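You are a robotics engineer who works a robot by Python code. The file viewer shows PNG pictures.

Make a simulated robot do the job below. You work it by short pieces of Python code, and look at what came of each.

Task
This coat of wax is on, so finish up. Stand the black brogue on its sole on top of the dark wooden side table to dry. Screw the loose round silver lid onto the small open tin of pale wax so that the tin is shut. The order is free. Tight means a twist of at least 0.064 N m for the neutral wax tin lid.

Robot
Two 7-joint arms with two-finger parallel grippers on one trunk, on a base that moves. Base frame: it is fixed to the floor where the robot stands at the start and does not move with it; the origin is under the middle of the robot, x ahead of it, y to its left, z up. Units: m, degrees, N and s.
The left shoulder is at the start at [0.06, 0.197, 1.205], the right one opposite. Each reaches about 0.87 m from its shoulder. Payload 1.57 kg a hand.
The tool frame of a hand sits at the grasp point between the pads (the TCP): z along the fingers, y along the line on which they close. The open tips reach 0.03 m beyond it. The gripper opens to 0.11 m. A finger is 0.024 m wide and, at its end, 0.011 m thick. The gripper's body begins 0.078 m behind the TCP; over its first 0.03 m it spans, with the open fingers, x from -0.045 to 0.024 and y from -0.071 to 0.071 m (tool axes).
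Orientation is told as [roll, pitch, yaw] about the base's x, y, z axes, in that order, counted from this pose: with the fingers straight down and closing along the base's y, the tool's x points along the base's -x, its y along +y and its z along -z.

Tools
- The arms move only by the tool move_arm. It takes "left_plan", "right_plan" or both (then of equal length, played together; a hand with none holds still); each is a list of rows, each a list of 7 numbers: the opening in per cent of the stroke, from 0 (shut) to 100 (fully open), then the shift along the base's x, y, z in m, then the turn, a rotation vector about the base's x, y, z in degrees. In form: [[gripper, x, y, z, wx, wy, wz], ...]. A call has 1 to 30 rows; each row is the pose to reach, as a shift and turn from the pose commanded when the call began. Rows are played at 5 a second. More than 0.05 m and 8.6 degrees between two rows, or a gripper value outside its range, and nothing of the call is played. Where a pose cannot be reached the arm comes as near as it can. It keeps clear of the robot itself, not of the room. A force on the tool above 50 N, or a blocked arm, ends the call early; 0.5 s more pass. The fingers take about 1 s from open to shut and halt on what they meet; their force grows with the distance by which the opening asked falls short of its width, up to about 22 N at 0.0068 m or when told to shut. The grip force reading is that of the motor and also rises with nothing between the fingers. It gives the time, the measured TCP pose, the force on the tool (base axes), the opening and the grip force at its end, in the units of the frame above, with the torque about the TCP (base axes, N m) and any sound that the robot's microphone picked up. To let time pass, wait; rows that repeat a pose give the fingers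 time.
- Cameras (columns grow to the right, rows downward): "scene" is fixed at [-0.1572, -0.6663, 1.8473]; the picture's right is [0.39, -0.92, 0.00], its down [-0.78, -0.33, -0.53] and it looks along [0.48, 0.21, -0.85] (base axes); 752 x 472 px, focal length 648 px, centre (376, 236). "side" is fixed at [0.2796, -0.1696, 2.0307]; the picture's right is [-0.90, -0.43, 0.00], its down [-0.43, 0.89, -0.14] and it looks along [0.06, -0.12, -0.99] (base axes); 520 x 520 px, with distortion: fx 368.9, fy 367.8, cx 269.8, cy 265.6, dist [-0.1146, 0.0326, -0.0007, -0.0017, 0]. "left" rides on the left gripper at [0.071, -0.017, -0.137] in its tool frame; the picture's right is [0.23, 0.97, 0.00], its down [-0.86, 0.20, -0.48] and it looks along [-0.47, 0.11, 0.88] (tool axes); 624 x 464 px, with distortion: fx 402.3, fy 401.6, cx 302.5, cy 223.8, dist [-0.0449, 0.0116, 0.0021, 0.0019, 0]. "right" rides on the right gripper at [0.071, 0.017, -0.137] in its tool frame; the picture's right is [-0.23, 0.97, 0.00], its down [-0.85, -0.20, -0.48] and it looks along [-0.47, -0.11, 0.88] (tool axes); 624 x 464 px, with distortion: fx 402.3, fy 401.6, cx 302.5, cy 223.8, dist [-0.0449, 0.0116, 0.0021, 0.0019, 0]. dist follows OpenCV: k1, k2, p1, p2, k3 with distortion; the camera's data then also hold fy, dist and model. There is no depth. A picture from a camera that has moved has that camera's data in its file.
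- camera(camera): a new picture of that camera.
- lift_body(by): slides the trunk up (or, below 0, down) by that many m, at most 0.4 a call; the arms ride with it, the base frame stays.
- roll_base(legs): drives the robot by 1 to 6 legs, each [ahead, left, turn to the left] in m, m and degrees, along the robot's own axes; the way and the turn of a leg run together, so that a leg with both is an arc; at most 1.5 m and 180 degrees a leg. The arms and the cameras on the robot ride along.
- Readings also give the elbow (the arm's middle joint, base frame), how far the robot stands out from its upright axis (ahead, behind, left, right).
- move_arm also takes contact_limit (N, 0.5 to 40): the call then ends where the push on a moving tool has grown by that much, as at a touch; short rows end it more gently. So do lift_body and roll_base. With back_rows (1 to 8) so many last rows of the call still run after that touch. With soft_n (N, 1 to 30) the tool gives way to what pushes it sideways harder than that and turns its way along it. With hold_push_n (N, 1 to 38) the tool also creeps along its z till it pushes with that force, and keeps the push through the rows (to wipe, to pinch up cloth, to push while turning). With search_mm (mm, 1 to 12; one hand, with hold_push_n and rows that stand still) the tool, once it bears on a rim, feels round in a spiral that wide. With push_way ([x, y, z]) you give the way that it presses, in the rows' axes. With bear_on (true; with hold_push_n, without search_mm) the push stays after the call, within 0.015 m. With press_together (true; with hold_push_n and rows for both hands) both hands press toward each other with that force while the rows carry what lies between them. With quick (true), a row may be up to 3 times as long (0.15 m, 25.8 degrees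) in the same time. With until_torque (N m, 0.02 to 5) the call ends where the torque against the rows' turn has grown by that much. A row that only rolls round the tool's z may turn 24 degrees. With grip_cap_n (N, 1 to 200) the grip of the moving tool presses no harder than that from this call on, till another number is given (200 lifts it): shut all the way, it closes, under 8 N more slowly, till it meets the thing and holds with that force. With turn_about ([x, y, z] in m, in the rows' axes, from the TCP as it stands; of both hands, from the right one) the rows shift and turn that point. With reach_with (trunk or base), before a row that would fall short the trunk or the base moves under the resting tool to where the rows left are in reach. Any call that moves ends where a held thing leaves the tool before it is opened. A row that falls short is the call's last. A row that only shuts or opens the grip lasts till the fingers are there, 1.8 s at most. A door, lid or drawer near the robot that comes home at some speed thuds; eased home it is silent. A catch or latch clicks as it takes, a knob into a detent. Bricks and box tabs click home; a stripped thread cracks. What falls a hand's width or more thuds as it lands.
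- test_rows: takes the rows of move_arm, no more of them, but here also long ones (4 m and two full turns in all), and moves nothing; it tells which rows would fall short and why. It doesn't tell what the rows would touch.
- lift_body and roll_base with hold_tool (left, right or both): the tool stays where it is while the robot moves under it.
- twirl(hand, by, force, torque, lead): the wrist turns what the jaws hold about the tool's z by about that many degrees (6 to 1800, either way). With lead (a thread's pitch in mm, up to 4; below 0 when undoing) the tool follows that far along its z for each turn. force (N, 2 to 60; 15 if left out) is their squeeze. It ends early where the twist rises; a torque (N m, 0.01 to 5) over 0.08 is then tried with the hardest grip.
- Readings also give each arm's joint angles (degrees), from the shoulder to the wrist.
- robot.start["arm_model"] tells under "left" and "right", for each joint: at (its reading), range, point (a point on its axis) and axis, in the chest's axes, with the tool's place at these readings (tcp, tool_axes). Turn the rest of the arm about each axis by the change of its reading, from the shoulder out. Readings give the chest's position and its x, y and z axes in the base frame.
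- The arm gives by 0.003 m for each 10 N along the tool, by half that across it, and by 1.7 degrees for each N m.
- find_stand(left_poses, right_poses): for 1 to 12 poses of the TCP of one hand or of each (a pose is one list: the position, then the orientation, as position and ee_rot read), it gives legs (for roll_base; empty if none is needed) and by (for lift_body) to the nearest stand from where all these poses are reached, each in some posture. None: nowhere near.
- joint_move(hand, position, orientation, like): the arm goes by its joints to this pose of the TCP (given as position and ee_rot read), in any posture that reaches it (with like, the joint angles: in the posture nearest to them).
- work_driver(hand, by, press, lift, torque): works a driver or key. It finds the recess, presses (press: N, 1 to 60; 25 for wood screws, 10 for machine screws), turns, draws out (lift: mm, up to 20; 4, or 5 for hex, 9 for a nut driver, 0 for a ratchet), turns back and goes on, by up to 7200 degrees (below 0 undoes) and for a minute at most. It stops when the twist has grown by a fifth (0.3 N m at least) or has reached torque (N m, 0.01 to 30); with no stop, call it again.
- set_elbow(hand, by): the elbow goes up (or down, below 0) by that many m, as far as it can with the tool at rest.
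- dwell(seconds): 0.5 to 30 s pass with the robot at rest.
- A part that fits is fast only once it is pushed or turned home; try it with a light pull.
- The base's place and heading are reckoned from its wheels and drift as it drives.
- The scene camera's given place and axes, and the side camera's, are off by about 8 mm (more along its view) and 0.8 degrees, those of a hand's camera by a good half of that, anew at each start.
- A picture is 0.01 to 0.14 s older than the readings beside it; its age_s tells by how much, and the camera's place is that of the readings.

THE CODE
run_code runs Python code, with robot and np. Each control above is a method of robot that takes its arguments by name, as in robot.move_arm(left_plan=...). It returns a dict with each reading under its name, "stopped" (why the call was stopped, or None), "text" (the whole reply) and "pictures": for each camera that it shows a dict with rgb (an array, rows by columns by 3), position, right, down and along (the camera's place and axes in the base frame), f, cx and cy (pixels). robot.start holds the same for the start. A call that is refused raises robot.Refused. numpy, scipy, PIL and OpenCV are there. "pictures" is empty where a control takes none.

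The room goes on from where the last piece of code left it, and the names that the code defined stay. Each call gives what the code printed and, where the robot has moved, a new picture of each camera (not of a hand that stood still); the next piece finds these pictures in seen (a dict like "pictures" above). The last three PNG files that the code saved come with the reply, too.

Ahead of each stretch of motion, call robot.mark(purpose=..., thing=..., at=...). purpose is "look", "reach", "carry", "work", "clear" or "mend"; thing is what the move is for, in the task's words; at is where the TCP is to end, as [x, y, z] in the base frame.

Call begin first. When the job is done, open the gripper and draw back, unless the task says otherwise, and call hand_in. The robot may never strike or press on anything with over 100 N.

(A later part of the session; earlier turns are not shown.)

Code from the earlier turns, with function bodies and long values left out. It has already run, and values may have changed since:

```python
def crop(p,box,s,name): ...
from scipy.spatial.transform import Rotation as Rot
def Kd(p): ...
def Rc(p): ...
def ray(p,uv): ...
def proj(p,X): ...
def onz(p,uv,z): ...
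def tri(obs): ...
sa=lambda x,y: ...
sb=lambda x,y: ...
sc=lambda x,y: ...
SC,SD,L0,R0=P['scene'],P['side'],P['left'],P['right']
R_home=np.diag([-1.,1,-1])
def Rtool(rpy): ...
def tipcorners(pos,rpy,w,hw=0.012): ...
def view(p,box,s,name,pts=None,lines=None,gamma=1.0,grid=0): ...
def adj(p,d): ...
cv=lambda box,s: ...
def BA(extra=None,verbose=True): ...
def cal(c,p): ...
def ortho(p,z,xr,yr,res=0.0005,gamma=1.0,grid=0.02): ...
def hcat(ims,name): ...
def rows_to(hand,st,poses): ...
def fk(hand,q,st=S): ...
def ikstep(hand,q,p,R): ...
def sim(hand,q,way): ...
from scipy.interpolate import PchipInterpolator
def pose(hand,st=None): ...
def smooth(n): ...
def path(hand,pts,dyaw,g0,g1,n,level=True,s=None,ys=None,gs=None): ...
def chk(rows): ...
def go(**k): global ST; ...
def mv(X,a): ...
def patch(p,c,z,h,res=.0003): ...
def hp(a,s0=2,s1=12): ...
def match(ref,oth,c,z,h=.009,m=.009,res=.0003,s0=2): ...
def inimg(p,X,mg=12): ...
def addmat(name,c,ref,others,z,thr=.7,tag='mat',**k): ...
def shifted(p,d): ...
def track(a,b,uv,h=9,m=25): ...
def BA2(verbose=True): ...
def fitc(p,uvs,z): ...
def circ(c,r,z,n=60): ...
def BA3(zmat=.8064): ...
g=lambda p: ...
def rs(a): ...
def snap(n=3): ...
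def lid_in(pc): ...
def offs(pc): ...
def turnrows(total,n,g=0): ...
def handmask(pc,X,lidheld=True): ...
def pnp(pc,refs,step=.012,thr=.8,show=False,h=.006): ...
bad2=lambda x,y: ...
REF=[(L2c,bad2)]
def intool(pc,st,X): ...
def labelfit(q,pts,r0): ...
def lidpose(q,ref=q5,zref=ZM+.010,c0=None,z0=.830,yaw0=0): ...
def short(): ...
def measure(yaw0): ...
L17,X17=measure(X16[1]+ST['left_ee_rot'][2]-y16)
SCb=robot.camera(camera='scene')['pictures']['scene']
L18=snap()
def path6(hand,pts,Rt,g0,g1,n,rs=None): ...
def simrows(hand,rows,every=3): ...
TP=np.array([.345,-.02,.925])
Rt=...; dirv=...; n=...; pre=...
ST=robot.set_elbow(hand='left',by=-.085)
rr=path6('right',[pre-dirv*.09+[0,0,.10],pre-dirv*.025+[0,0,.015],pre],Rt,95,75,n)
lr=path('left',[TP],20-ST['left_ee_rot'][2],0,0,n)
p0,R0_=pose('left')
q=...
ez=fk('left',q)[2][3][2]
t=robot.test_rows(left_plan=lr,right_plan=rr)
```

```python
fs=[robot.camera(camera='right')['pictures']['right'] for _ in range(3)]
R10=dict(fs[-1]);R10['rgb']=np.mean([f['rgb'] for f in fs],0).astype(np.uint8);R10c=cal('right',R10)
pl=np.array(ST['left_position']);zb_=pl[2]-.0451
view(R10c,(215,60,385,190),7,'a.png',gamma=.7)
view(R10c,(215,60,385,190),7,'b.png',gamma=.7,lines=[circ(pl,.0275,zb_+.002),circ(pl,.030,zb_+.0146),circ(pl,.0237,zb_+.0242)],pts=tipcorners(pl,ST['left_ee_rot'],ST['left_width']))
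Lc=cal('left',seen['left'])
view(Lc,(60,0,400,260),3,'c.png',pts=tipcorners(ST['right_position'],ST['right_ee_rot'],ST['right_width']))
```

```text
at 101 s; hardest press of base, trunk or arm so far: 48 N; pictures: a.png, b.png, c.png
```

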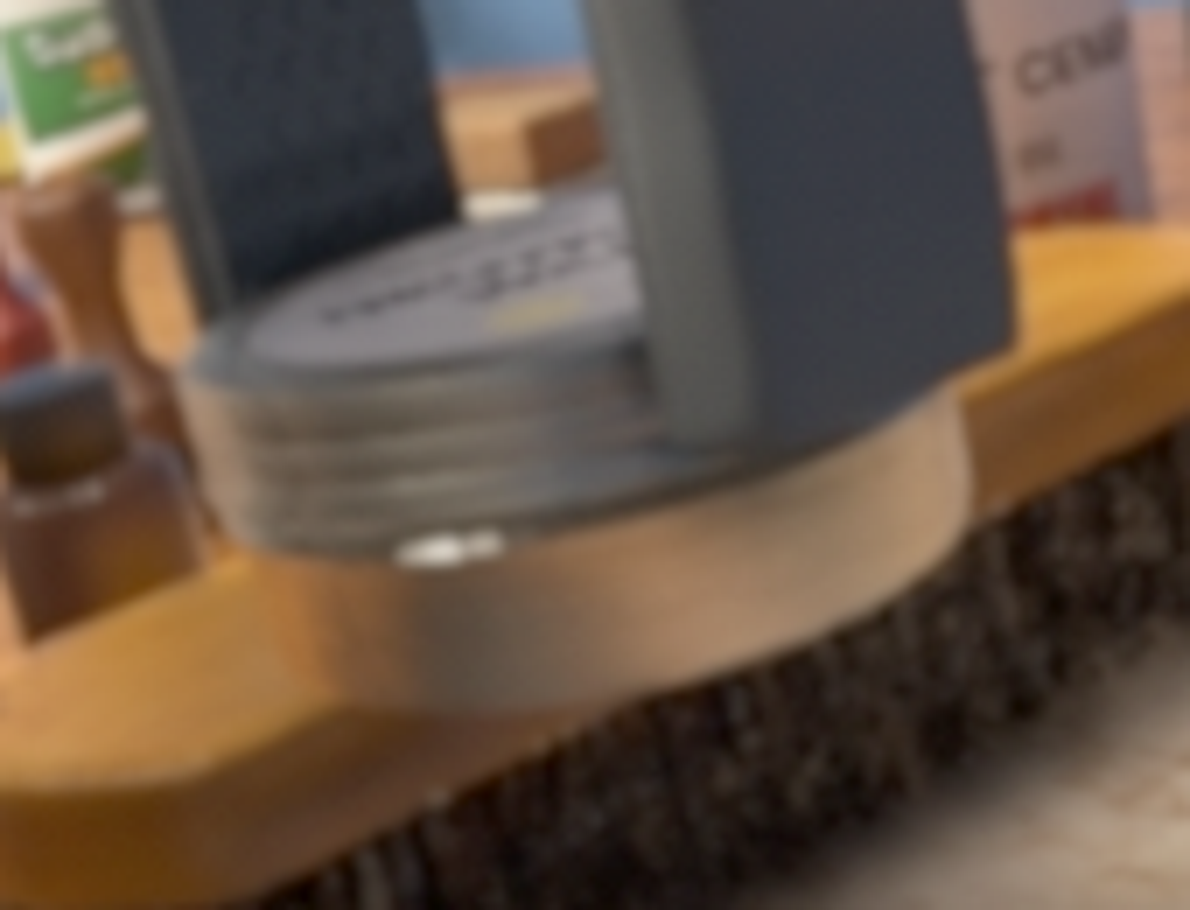

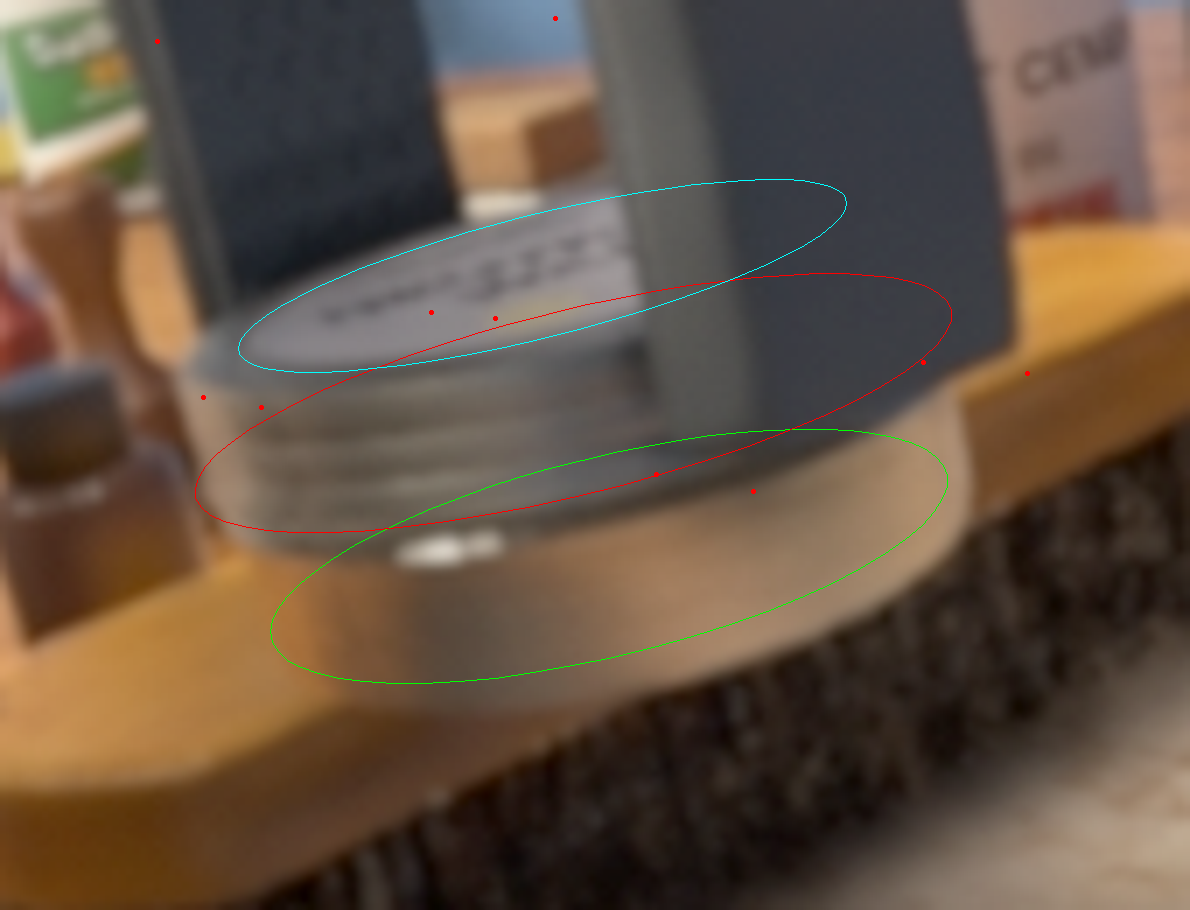

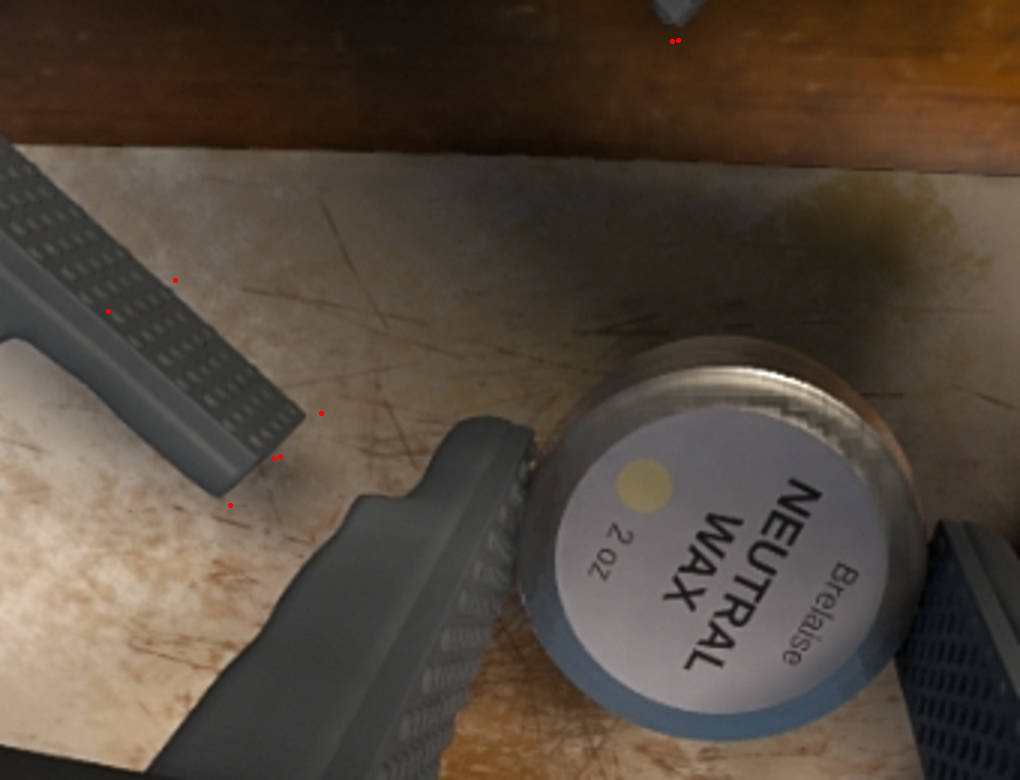

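```python
pr=np.array(ST['right_position']);tg=np.r_[pl[:2]+[.0005,0]-dirv[:2]*.012,.8757]
robot.mark(purpose='reach',thing='tin of pale wax',at=list(map(float,tg)))
go(right_plan=[[float(75-8*s),*map(float,(tg-pr)*s),0,0,0] for s in smooth(7)])
fs=[robot.camera(camera='right')['pictures']['right'] for _ in range(3)]
R11=dict(fs[-1]);R11['rgb']=np.mean([f['rgb'] for f in fs],0).astype(np.uint8);R11c=cal('right',R11)
L19=snap();L19c=cal('left',L19)
pl=np.array(ST['left_position']);zb_=pl[2]-.0451
view(R11c,(160,60,450,280),4,'a.png',gamma=.7,lines=[circ(pl,.0285,zb_+.0095)],pts=tipcorners(ST['right_position'],ST['right_ee_rot'],ST['right_width']))
view(L19c,(150,0,450,300),3,'b.png',gamma=.7,lines=[circ(pl,.0285,zb_+.0095)],pts=tipcorners(ST['right_position'],ST['right_ee_rot'],ST['right_width']))
```

```text
time: 103.6
left_position: [0.3452, -0.021, 0.9236]
left_ee_rot: [0.0, 0.3, 19.7]
left_contact_force: [-0.7, -0.1, -0.9]
left_wrist_torque: [0.04, 0.01, -0.02]
left_width: 0.0581
left_grasp_force: 21.7
left_joint angles: [20.9, 76.6, 75.3, 122.7, 93.9, -70.4, -60.9]
left_elbow: [0.3505, 0.2735, 1.2681]
right_position: [0.3411, -0.0339, 0.8753]
right_ee_rot: [-116.7, 89.8, 138.2]
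right_contact_force: [0.6, -0.8, 0.1]
right_wrist_torque: [-0.05, -0.01, 0.0]
right_width: 0.0749
right_grasp_force: 0.1
right_joint angles: [42.4, 92.4, 16.3, 113.4, 69.8, 64.8, -17.2]
right_elbow: [0.2957, -0.399, 1.161]
right joints allow a turn about the tool's z of: [190.0, -240.0]
trunk travel left (down, up): [-0.702, 0.288]
robot x, y, heading: [-0.0024, 0.0024, 0.0]
stands out: [0.429, 0.31, 0.34, 0.478]
chest position: [0.0021, -0.0009, 1.2066]
chest axes: [[1.0, 0.0, -0.0022], [0.0, 1.0, 0.0009], [0.0022, -0.0009, 1.0]]
hardest press of base, trunk or arm so far: 48 N
stops so far: 1
at 104 s; hardest press of base, trunk or arm so far: 48 N; pictures: scene, right, side, a.png, b.png
```

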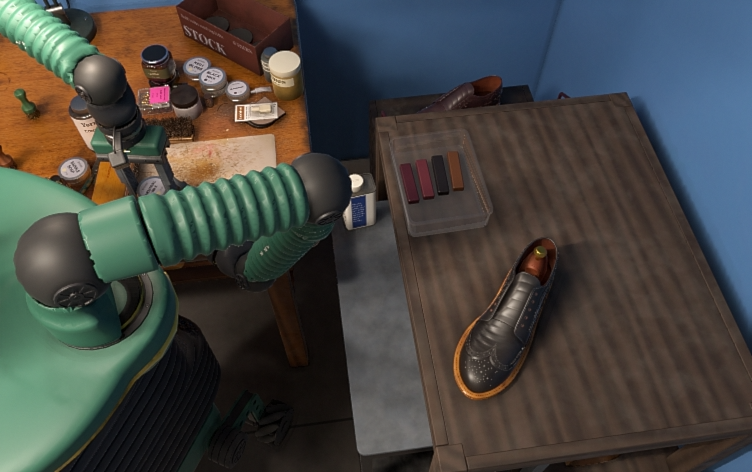

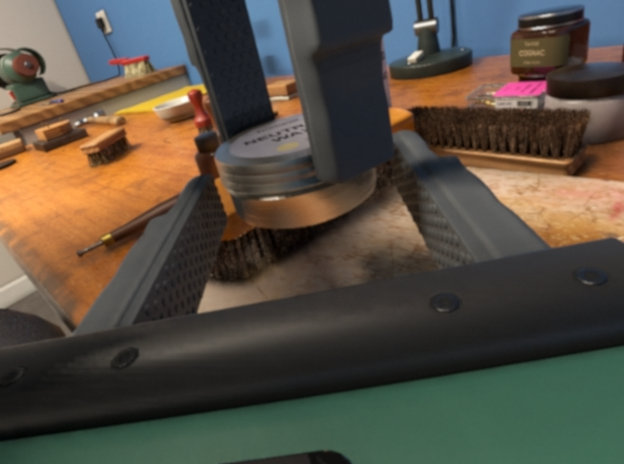

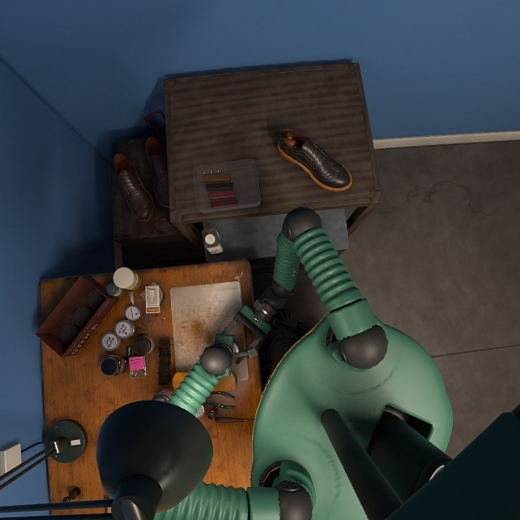

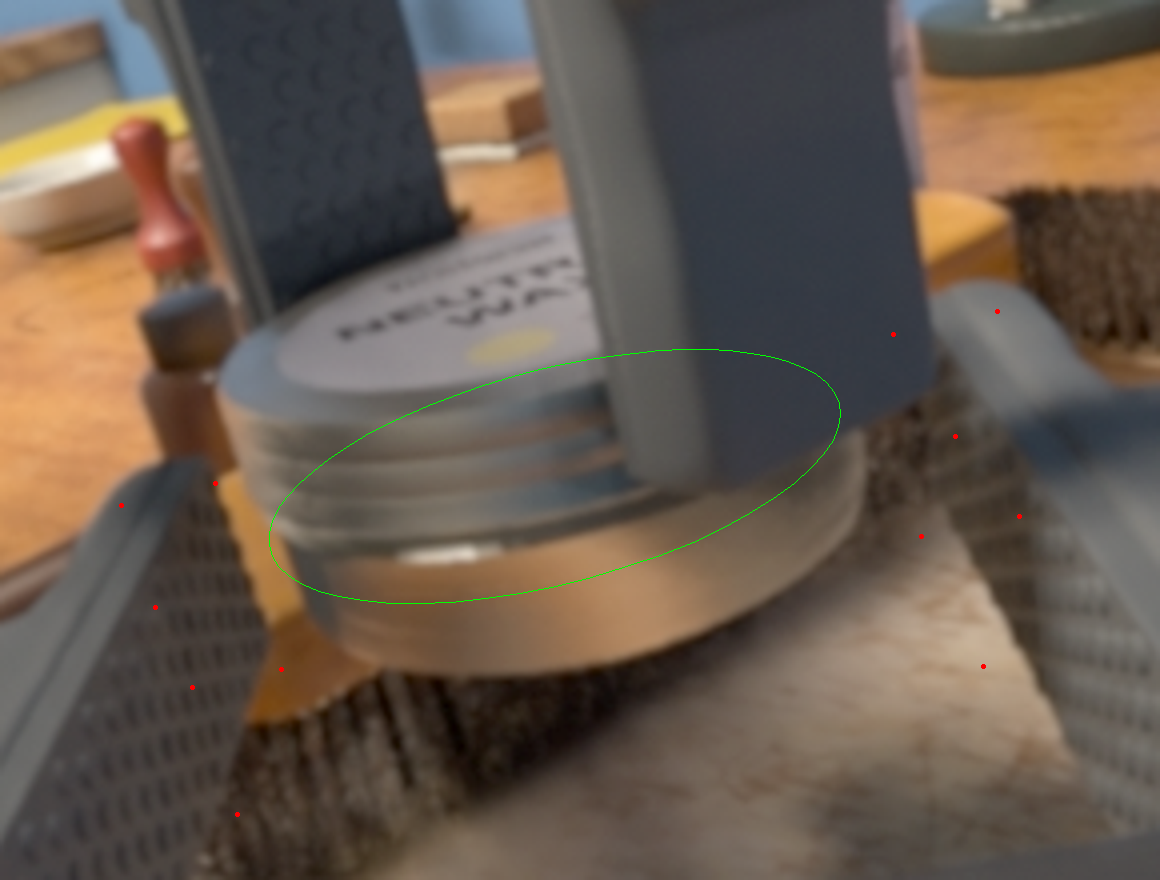

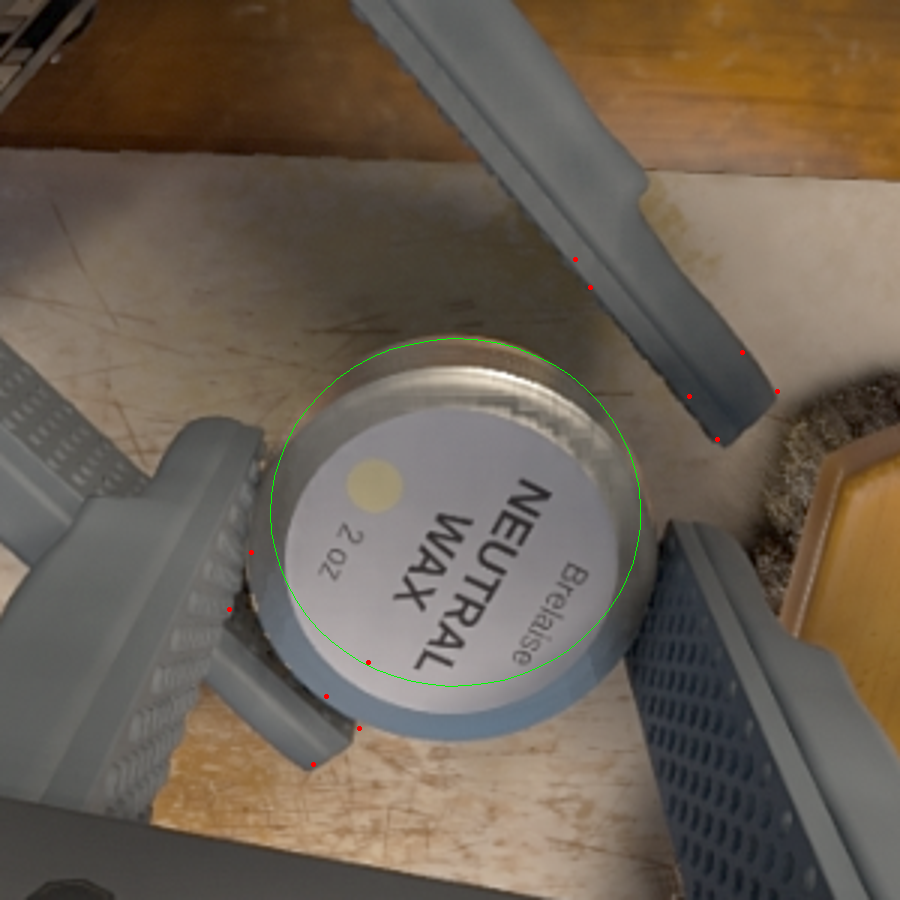

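```python
def both(): print(ST['time'],'L',ST['left_ee_rot'],ST['left_contact_force'],ST['left_wrist_torque'],ST['left_width'],'R',ST['right_contact_force'],ST['right_wrist_torque'],ST['right_width'],ST['stopped'],[l for l in ST['text'].split('\n') if 'sound' in l or 'heard' in l or 'leant' in l or 'click' in l or 'crack' in l])
robot.mark(purpose='reach',thing='tin of pale wax',at=[.342,-.034,.8755])
ST=robot.move_arm(right_plan=[[67,.001,-.0003,0,0,0,0],[0,.001,-.0003,0,0,0,0],[0,.001,-.0003,0,0,0,0]]);both()
L20=snap();y20=ST['left_ee_rot'][2]
if .052<ST['right_width']<.060 and np.linalg.norm(ST['left_contact_force'])<12:
    robot.mark(purpose='work',thing='round silver lid',at=ST['left_position'])
    ST=robot.move_arm(left_plan=[[0,0,0,0,0,0,-.6*(i+1)] for i in range(10)],until_torque=.15);both()
L21=snap()
hcat([view(L20,(180,40,420,280),3,None,gamma=.7),view(L21,(180,40,420,280),3,None,gamma=.7)],'a.png')
```

```text
105.1 L [0.1, 0.1, 20.3] [0.3, -0.1, 1.2] [-0.01, 0.01, -0.05] 0.0581 R [-0.6, -0.2, 0.2] [-0.03, 0.0, 0.06] 0.0551 None []
106.2 L [0.2, 0.2, 19.4] [-1.1, -0.6, -0.6] [0.01, -0.02, 0.01] 0.0581 R [0.1, 0.9, 0.8] [0.01, 0.01, -0.03] 0.0551 stopped in row 3 (left hand): the torque grew by the amount asked; the commanded pose is now the measured one []
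at 106 s; hardest press of base, trunk or arm so far: 48 N; pictures: scene, right, side, a.png
```

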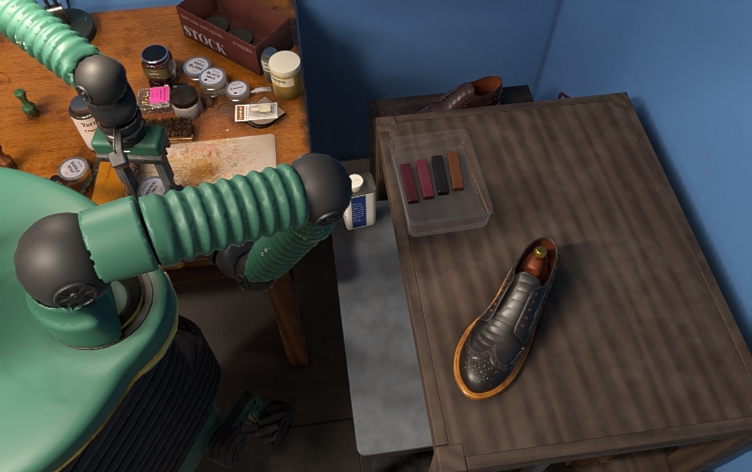

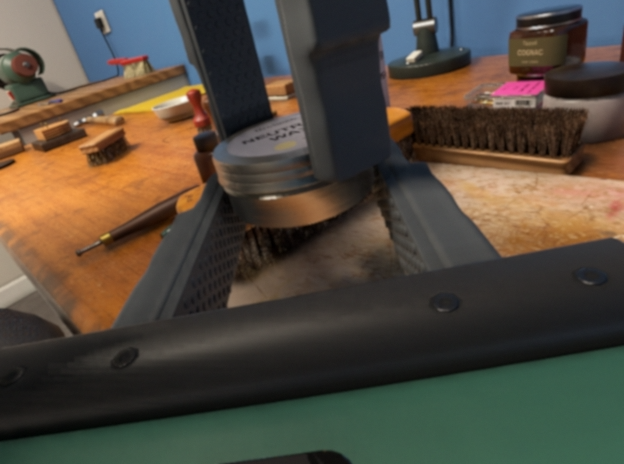

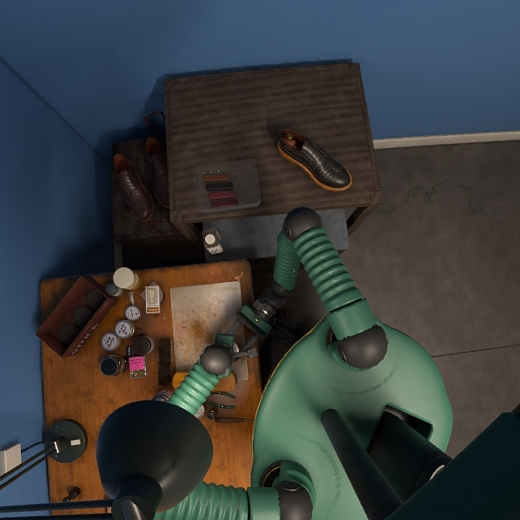

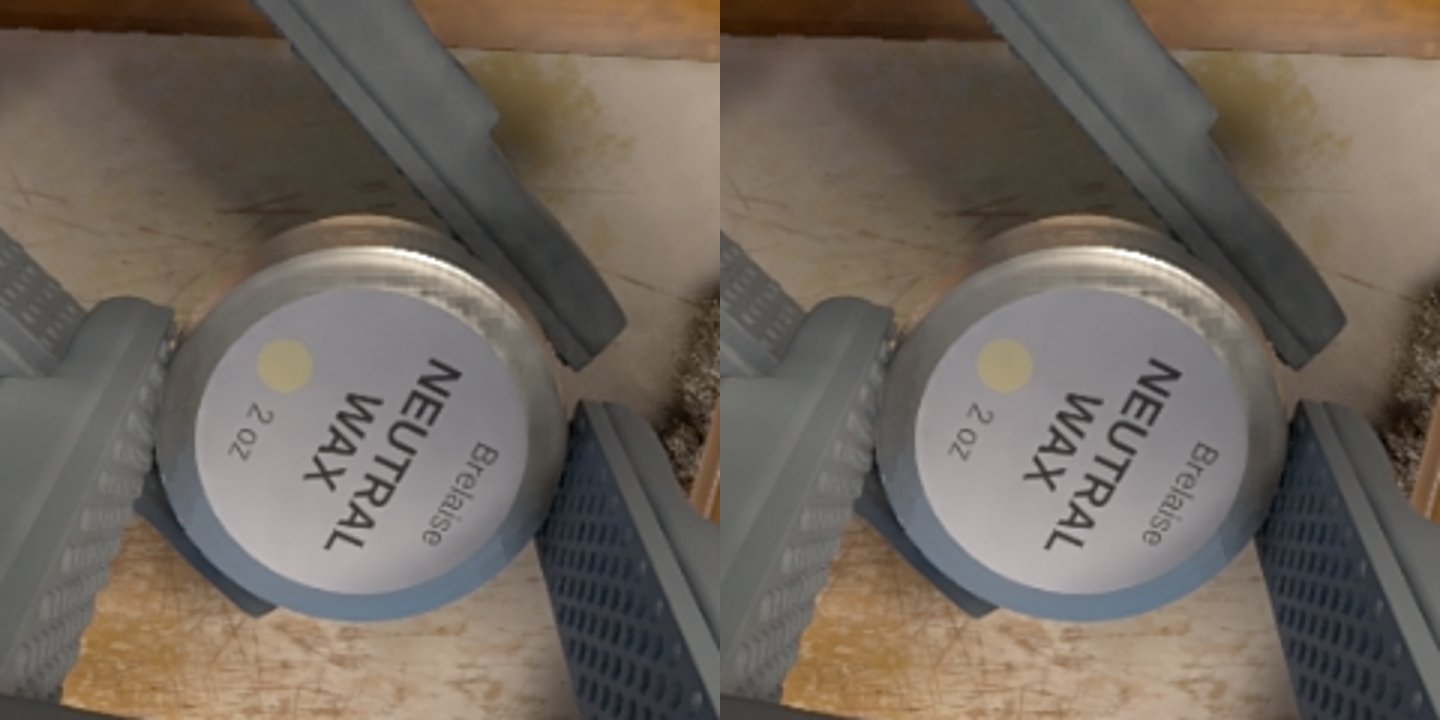

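```python
robot.mark(purpose='work',thing='round silver lid',at=ST['left_position'])
ST=robot.move_arm(left_plan=[[0,0,0,0,0,0,a] for a in (-.4,-.8,-1.1,-1.1)]);both()
L22=snap()
for uv in [(357,125),(275,162),(325,176)]: print(track(L20,L22,uv,m=6))
```

```text
107.0 L [0.2, 0.4, 18.9] [0.1, 0.7, -2.7] [-0.01, -0.02, 0.35] 0.0581 R [0.4, 0.1, 1.4] [0.03, 0.05, -0.32] 0.0551 None []
((0, 0), 0.92)
((0, 0), 0.96)
((0, 0), 1.0)
at 107 s; hardest press of base, trunk or arm so far: 48 N; pictures: scene, right, side
```

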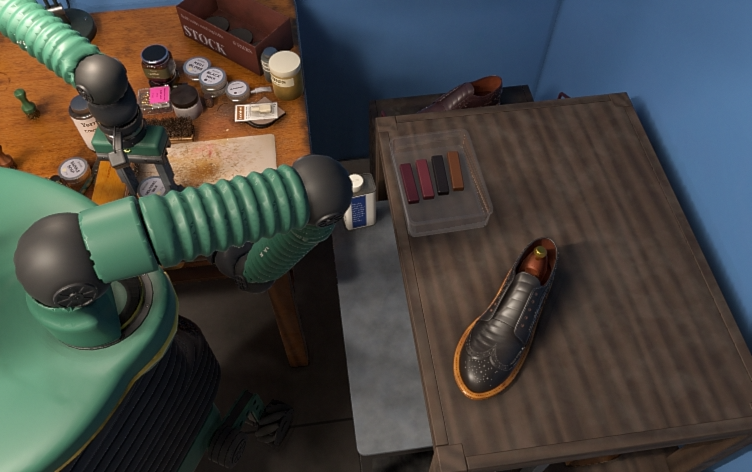

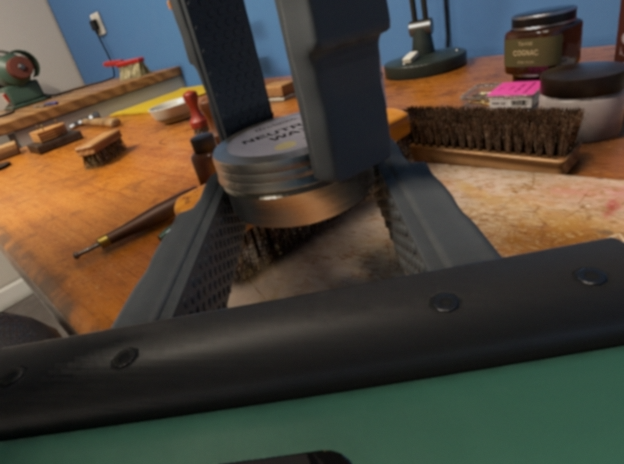

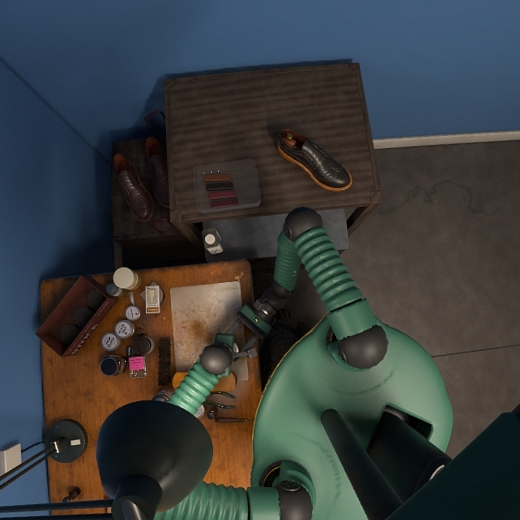

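```python
robot.mark(purpose='clear',thing='tin of pale wax',at=[.305,-.19,.96])
ST=robot.move_arm(right_plan=[[75,0,0,0,0,0,0]]+[[75,*map(float,-dirv*.075*s),0,0,0] for s in smooth(6)]);both()
n=14
rr=[[75,*map(float,-dirv*.08*s+np.array([0,0,.09*s])),0,0,0] for s in smooth(n)]
lr=path('left',[(.326,.001,.885),(.322,.005,.860)],110-ST['left_ee_rot'][2],0,0,n+2)
rr+=[rr[-1]]*2
print(chk(lr),chk(rr));simrows('left',lr,8);simrows('right',rr,8)
t=robot.test_rows(left_plan=lr,right_plan=rr);print(t['text'])
if 'every row' in t['text']:
    robot.mark(purpose='carry',thing='tin of pale wax',at=[.322,.005,.8515])
    go(left_plan=lr,right_plan=rr)
```

```text
109.2 L [0.3, 0.4, 18.4] [0.7, -0.7, -0.5] [0.02, -0.04, 0.0] 0.0581 R [-0.4, -0.1, 0.0] [-0.03, -0.03, -0.03] 0.082 None []
(16, np.float64(0.007), np.float64(8.74)) (16, np.float64(0.0131), np.float64(0.0))
7 [ 23.  78.  70. 126.  89. -67. -14.] elbow [0.354 0.284 1.26 ] wrist [ 0.33  -0.002  1.138] tcp [ 0.329 -0.002  0.895]
15 [ 22.  82.  66. 127.  82. -66.  34.] elbow [0.358 0.285 1.233] wrist [0.322 0.005 1.103] tcp [0.322 0.005 0.86 ]
7 [ 52.  78.   5. 117.  57.  78. -10.] elbow [ 0.255 -0.439  1.238] wrist [ 0.245 -0.388  0.931] tcp [ 0.31  -0.154  0.931]
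15 [ 54.  70.   2. 120.  53.  82.  -7.] elbow [ 0.24  -0.442  1.276] wrist [ 0.237 -0.418  0.966] tcp [ 0.301 -0.184  0.966]
every row is in reach
Traceback (most recent call last):
  File "code57", line 12, in <module>
    go(left_plan=lr,right_plan=rr)
    ~~^^^^^^^^^^^^^^^^^^^^^^^^^^^^
  File "code9", line 27, in go
    ST=robot.move_arm(**k); print(ST['text']); return ST
Refused: row 8 steps farther than a row can; nothing moved
at 109 s; hardest press of base, trunk or arm so far: 48 N; pictures: scene, right, side
```

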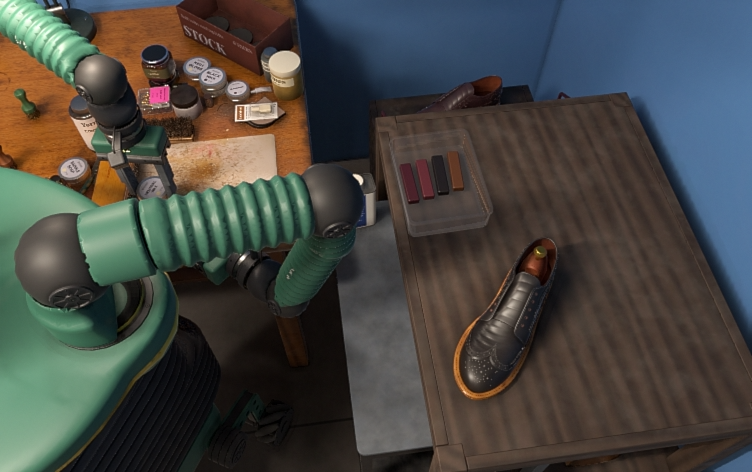

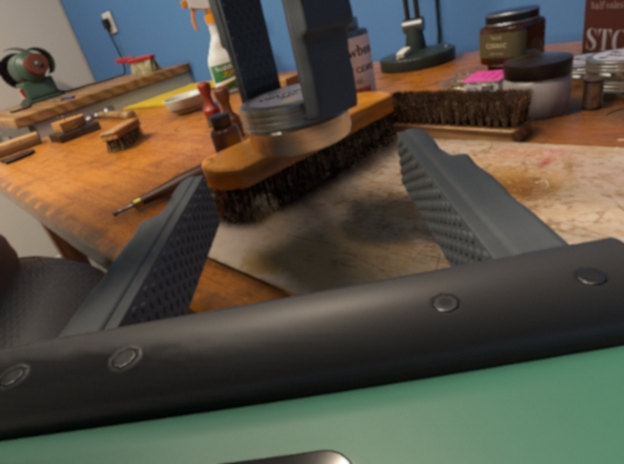

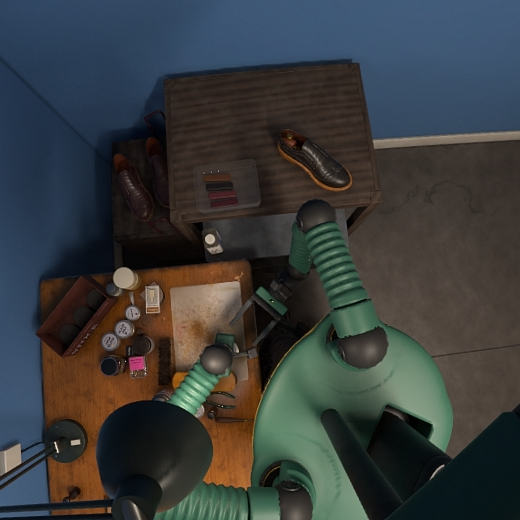

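```python
lr=path('left',[(.326,.001,.885),(.322,.005,.860)],110-ST['left_ee_rot'][2],0,0,18)
rr+=[rr[-1]]*2
print(chk(lr),chk(rr))
robot.mark(purpose='carry',thing='tin of pale wax',at=[.322,.005,.8515])
ST=robot.move_arm(left_plan=lr,right_plan=rr);short();print(ST['left_elbow'])
if not ST['stopped']:
    go(left_plan=[[0,0,0,-.002*(i+1),0,0,0] for i in range(8)],contact_limit=3)
```

```text
(18, np.float64(0.0062), np.float64(7.78)) (18, np.float64(0.0131), np.float64(0.0))
113.3 [0.3218, 0.0047, 0.8605] [-0.1, -0.2, 110.2] [0.0, 0.5, 0.0] [0.01, 0.01, 0.01] 0.0581 None []
[0.3592, 0.2858, 1.2326]
time: 115.1
left_position: [0.3214, 0.0033, 0.8542]
left_ee_rot: [-0.1, -0.2, 110.2]
left_contact_force: [-1.0, -0.3, -0.3]
left_wrist_torque: [-0.03, 0.01, 0.0]
left_width: 0.0581
left_grasp_force: 21.9
left_joint angles: [22.0, 83.0, 64.9, 126.8, 80.1, -66.1, 35.5]
left_elbow: [0.359, 0.2866, 1.23]
right_position: [0.3016, -0.1847, 0.9657]
right_ee_rot: [-107.4, 89.5, 147.1]
right_contact_force: [0.5, -0.4, 0.2]
right_wrist_torque: [0.01, -0.01, -0.02]
right_width: 0.082
right_grasp_force: 0.0
right_joint angles: [53.2, 70.3, 1.5, 120.6, 53.5, 82.4, -7.6]
right_elbow: [0.2438, -0.4377, 1.2785]
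left joints allow a turn about the tool's z of: [210.0, -140.0]
trunk travel left (down, up): [-0.702, 0.288]
robot x, y, heading: [-0.0024, 0.0024, 0.0]
stands out: [0.422, 0.31, 0.352, 0.514]
chest position: [0.0019, -0.0013, 1.2069]
chest axes: [[1.0, 0.0, -0.0021], [0.0, 1.0, 0.0013], [0.0021, -0.0013, 1.0]]
hardest press of base, trunk or arm so far: 48 N
stops so far: 1
stopped in row 6 (left hand): the force on the tool changed by as much as was asked; the commanded pose now lies on the row's line, as far along as the tool got
at 115 s; hardest press of base, trunk or arm so far: 48 N; pictures: scene, right, left, side
```

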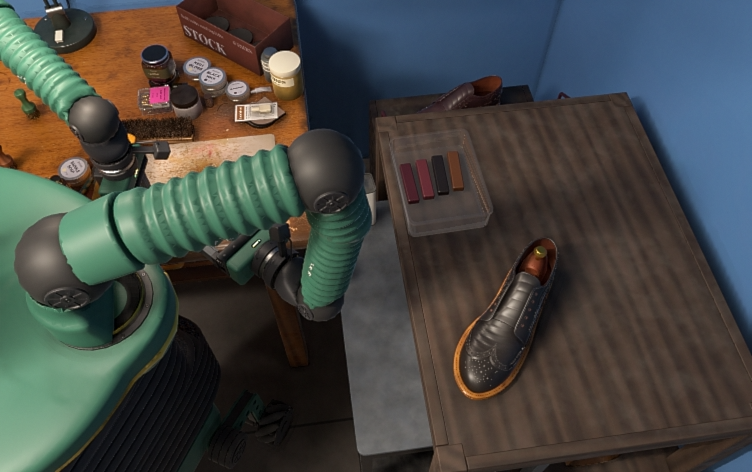

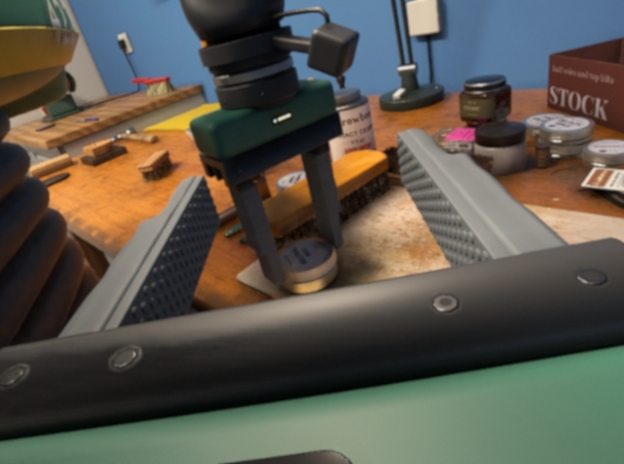

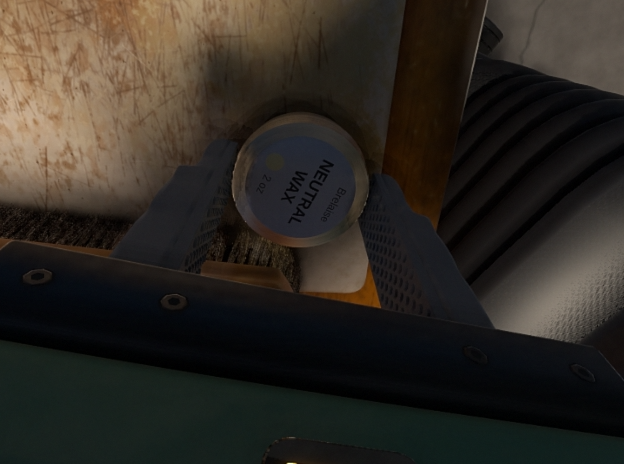

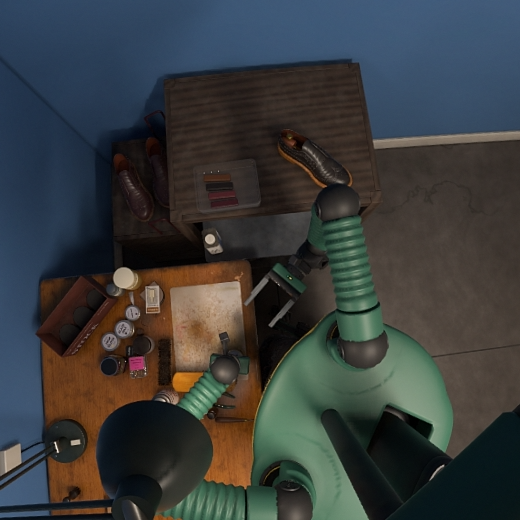

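```python
yawlid=X17[1]+(ST['left_ee_rot'][2]+74.7)
_,X=measure(yawlid)
if X[0][2]<.8335:
    robot.mark(purpose='clear',thing='tin of pale wax',at=[.335,.003,.965])
    rows=[[0,0,0,-.0008,0,0,0],[70,0,0,-.0008,0,0,0]]+[[float(70+10*s),float(.014*s*s),0,float(.11*s),0,0,0] for s in smooth(8)]
    simrows('left',rows,20)
    go(left_plan=rows)
    Lf=snap();Lfc=cal('left',Lf);qf,n_,r_,sd=pnp(Lfc,REF);print(n_,lidpose(qf,c0=X[0][:2],yaw0=X[1]))
    Rf=robot.camera(camera='right')['pictures']['right'];SDf=robot.camera(camera='side')['pictures']['side'];SCf=robot.camera(camera='scene')['pictures']['scene']
    hcat([view(Rf,(240,210,380,320),5,None,gamma=.7),view(Lf,(230,50,370,190),4,None,gamma=.6)],'a.png')
    hcat([view(SD,(30,230,280,450),3,None,gamma=.7),view(SDf,(30,230,280,450),3,None,gamma=.7)],'b.png')
    view(SCf,(400,200,620,440),4,'c.png',gamma=.7)
```

```text
lid (array([0.3232, 0.0055, 0.8312]), np.float64(-204.45192978663667), np.float32(0.99)) 9 0.0005 in cam [-0.0013 -0.0147  0.1725]
9 [ 27.  73.  82. 127.  99. -73.  28.] elbow [0.341 0.302 1.291] wrist [0.335 0.002 1.207] tcp [0.335 0.003 0.964]
time: 117.8
left_position: [0.3367, 0.0052, 0.9624]
left_ee_rot: [-0.4, -0.3, 110.2]
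left_contact_force: [-0.8, -0.2, 0.1]
left_wrist_torque: [-0.02, 0.01, 0.0]
left_width: 0.0902
left_grasp_force: 0.1
left_joint angles: [27.5, 72.3, 81.3, 128.5, 98.8, -72.7, 28.4]
left_elbow: [0.3402, 0.3048, 1.2956]
right_position: [0.3015, -0.1847, 0.9658]
right_ee_rot: [-107.7, 89.6, 146.7]
right_contact_force: [-0.4, 0.3, 0.5]
right_wrist_torque: [0.01, -0.02, 0.01]
right_width: 0.082
right_grasp_force: 0.0
right_joint angles: [53.2, 70.1, 1.5, 120.8, 53.5, 82.4, -7.6]
right_elbow: [0.2438, -0.4377, 1.2785]
left joints allow a turn about the tool's z of: [200.0, -190.0]
trunk travel left (down, up): [-0.702, 0.288]
robot x, y, heading: [-0.0024, 0.0024, 0.0]
stands out: [0.417, 0.31, 0.368, 0.513]
chest position: [0.0029, -0.0011, 1.2048]
chest axes: [[1.0, 0.0, -0.002], [0.0, 1.0, 0.0013], [0.002, -0.0013, 1.0]]
hardest press of base, trunk or arm so far: 48 N
stops so far: 1
42 (array([0.3224, 0.0054, 0.8302]), np.float64(-204.67005672920706), np.float32(0.88))
at 118 s; hardest press of base, trunk or arm so far: 48 N; pictures: scene, left, side, a.png, b.png, c.png
```

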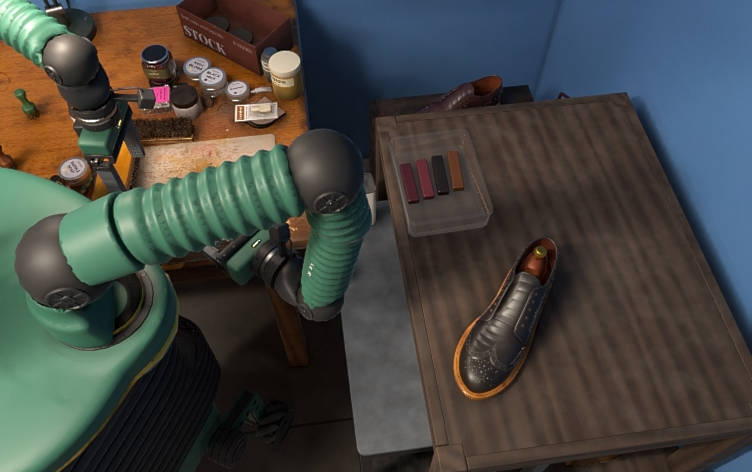

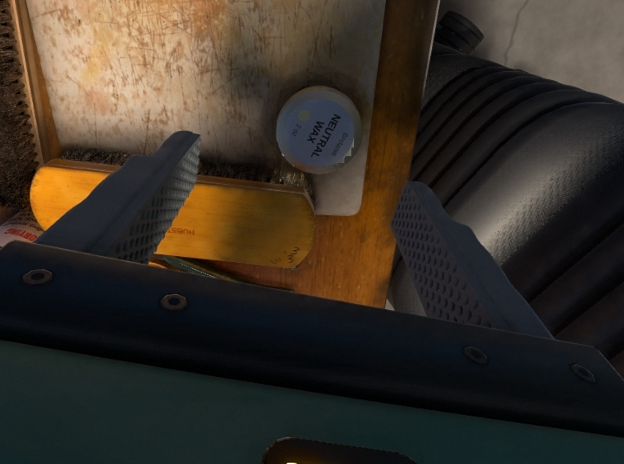

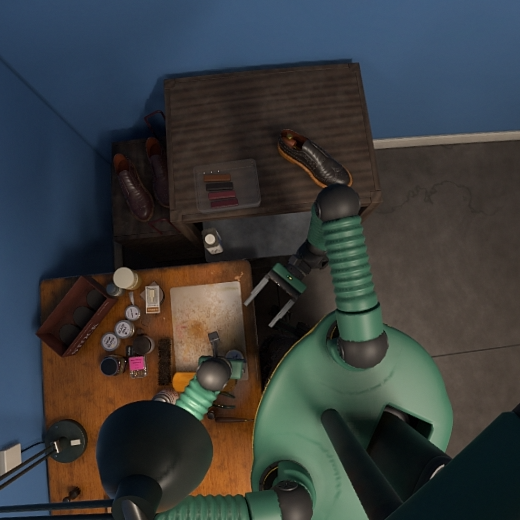

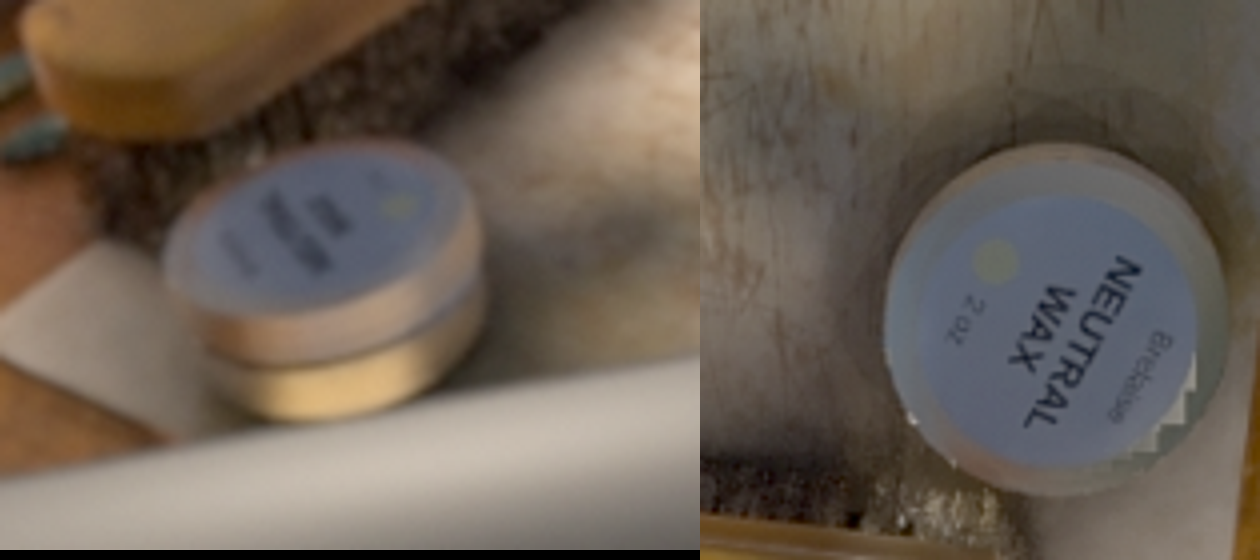

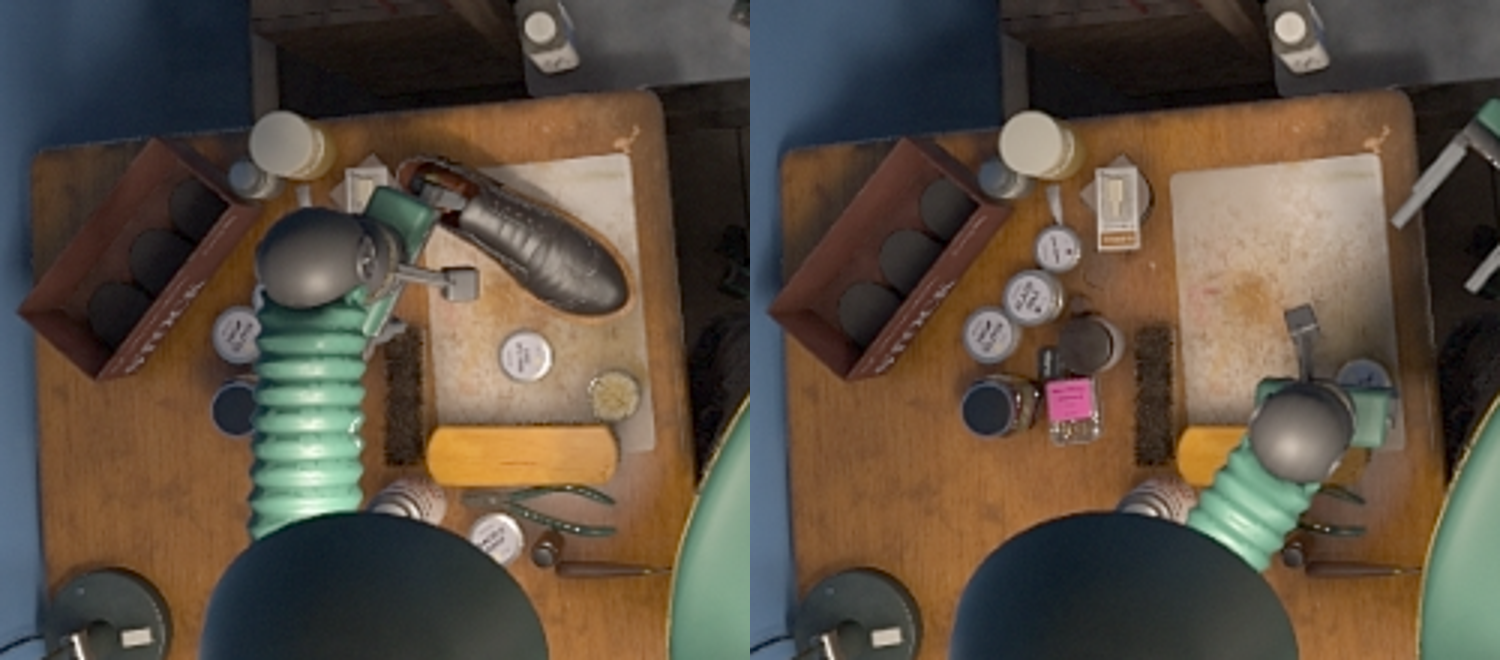

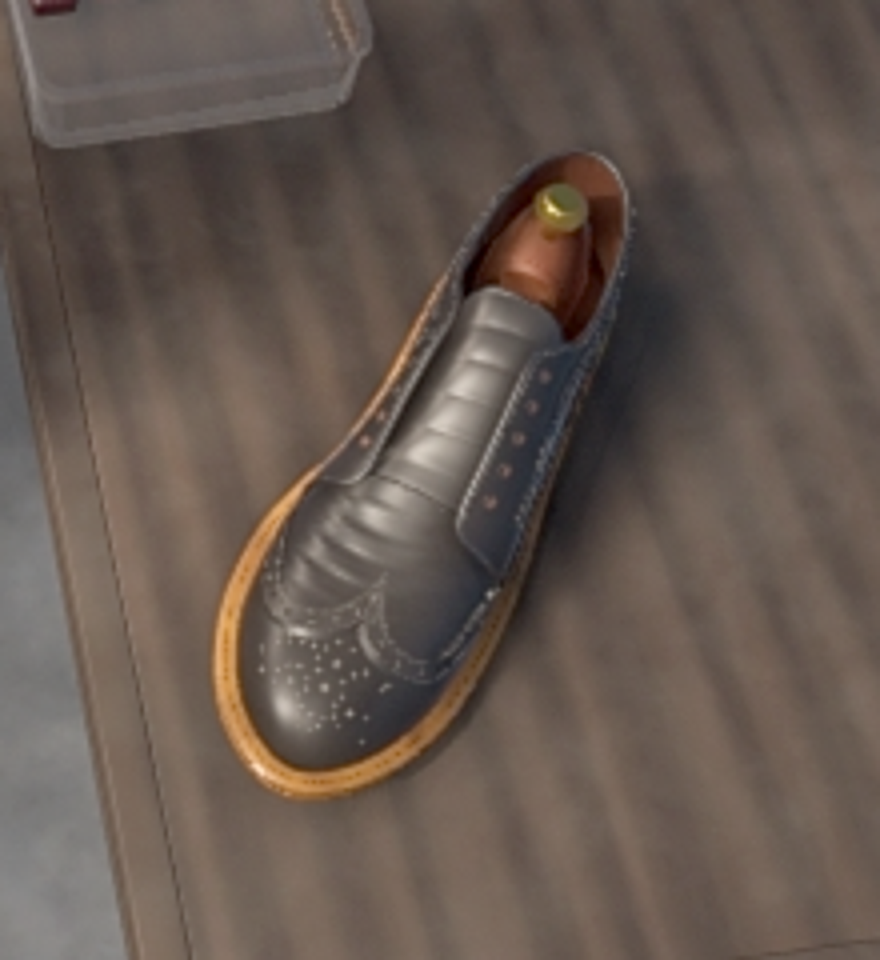

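Request:
hand_in()

```text
Handed in.
```

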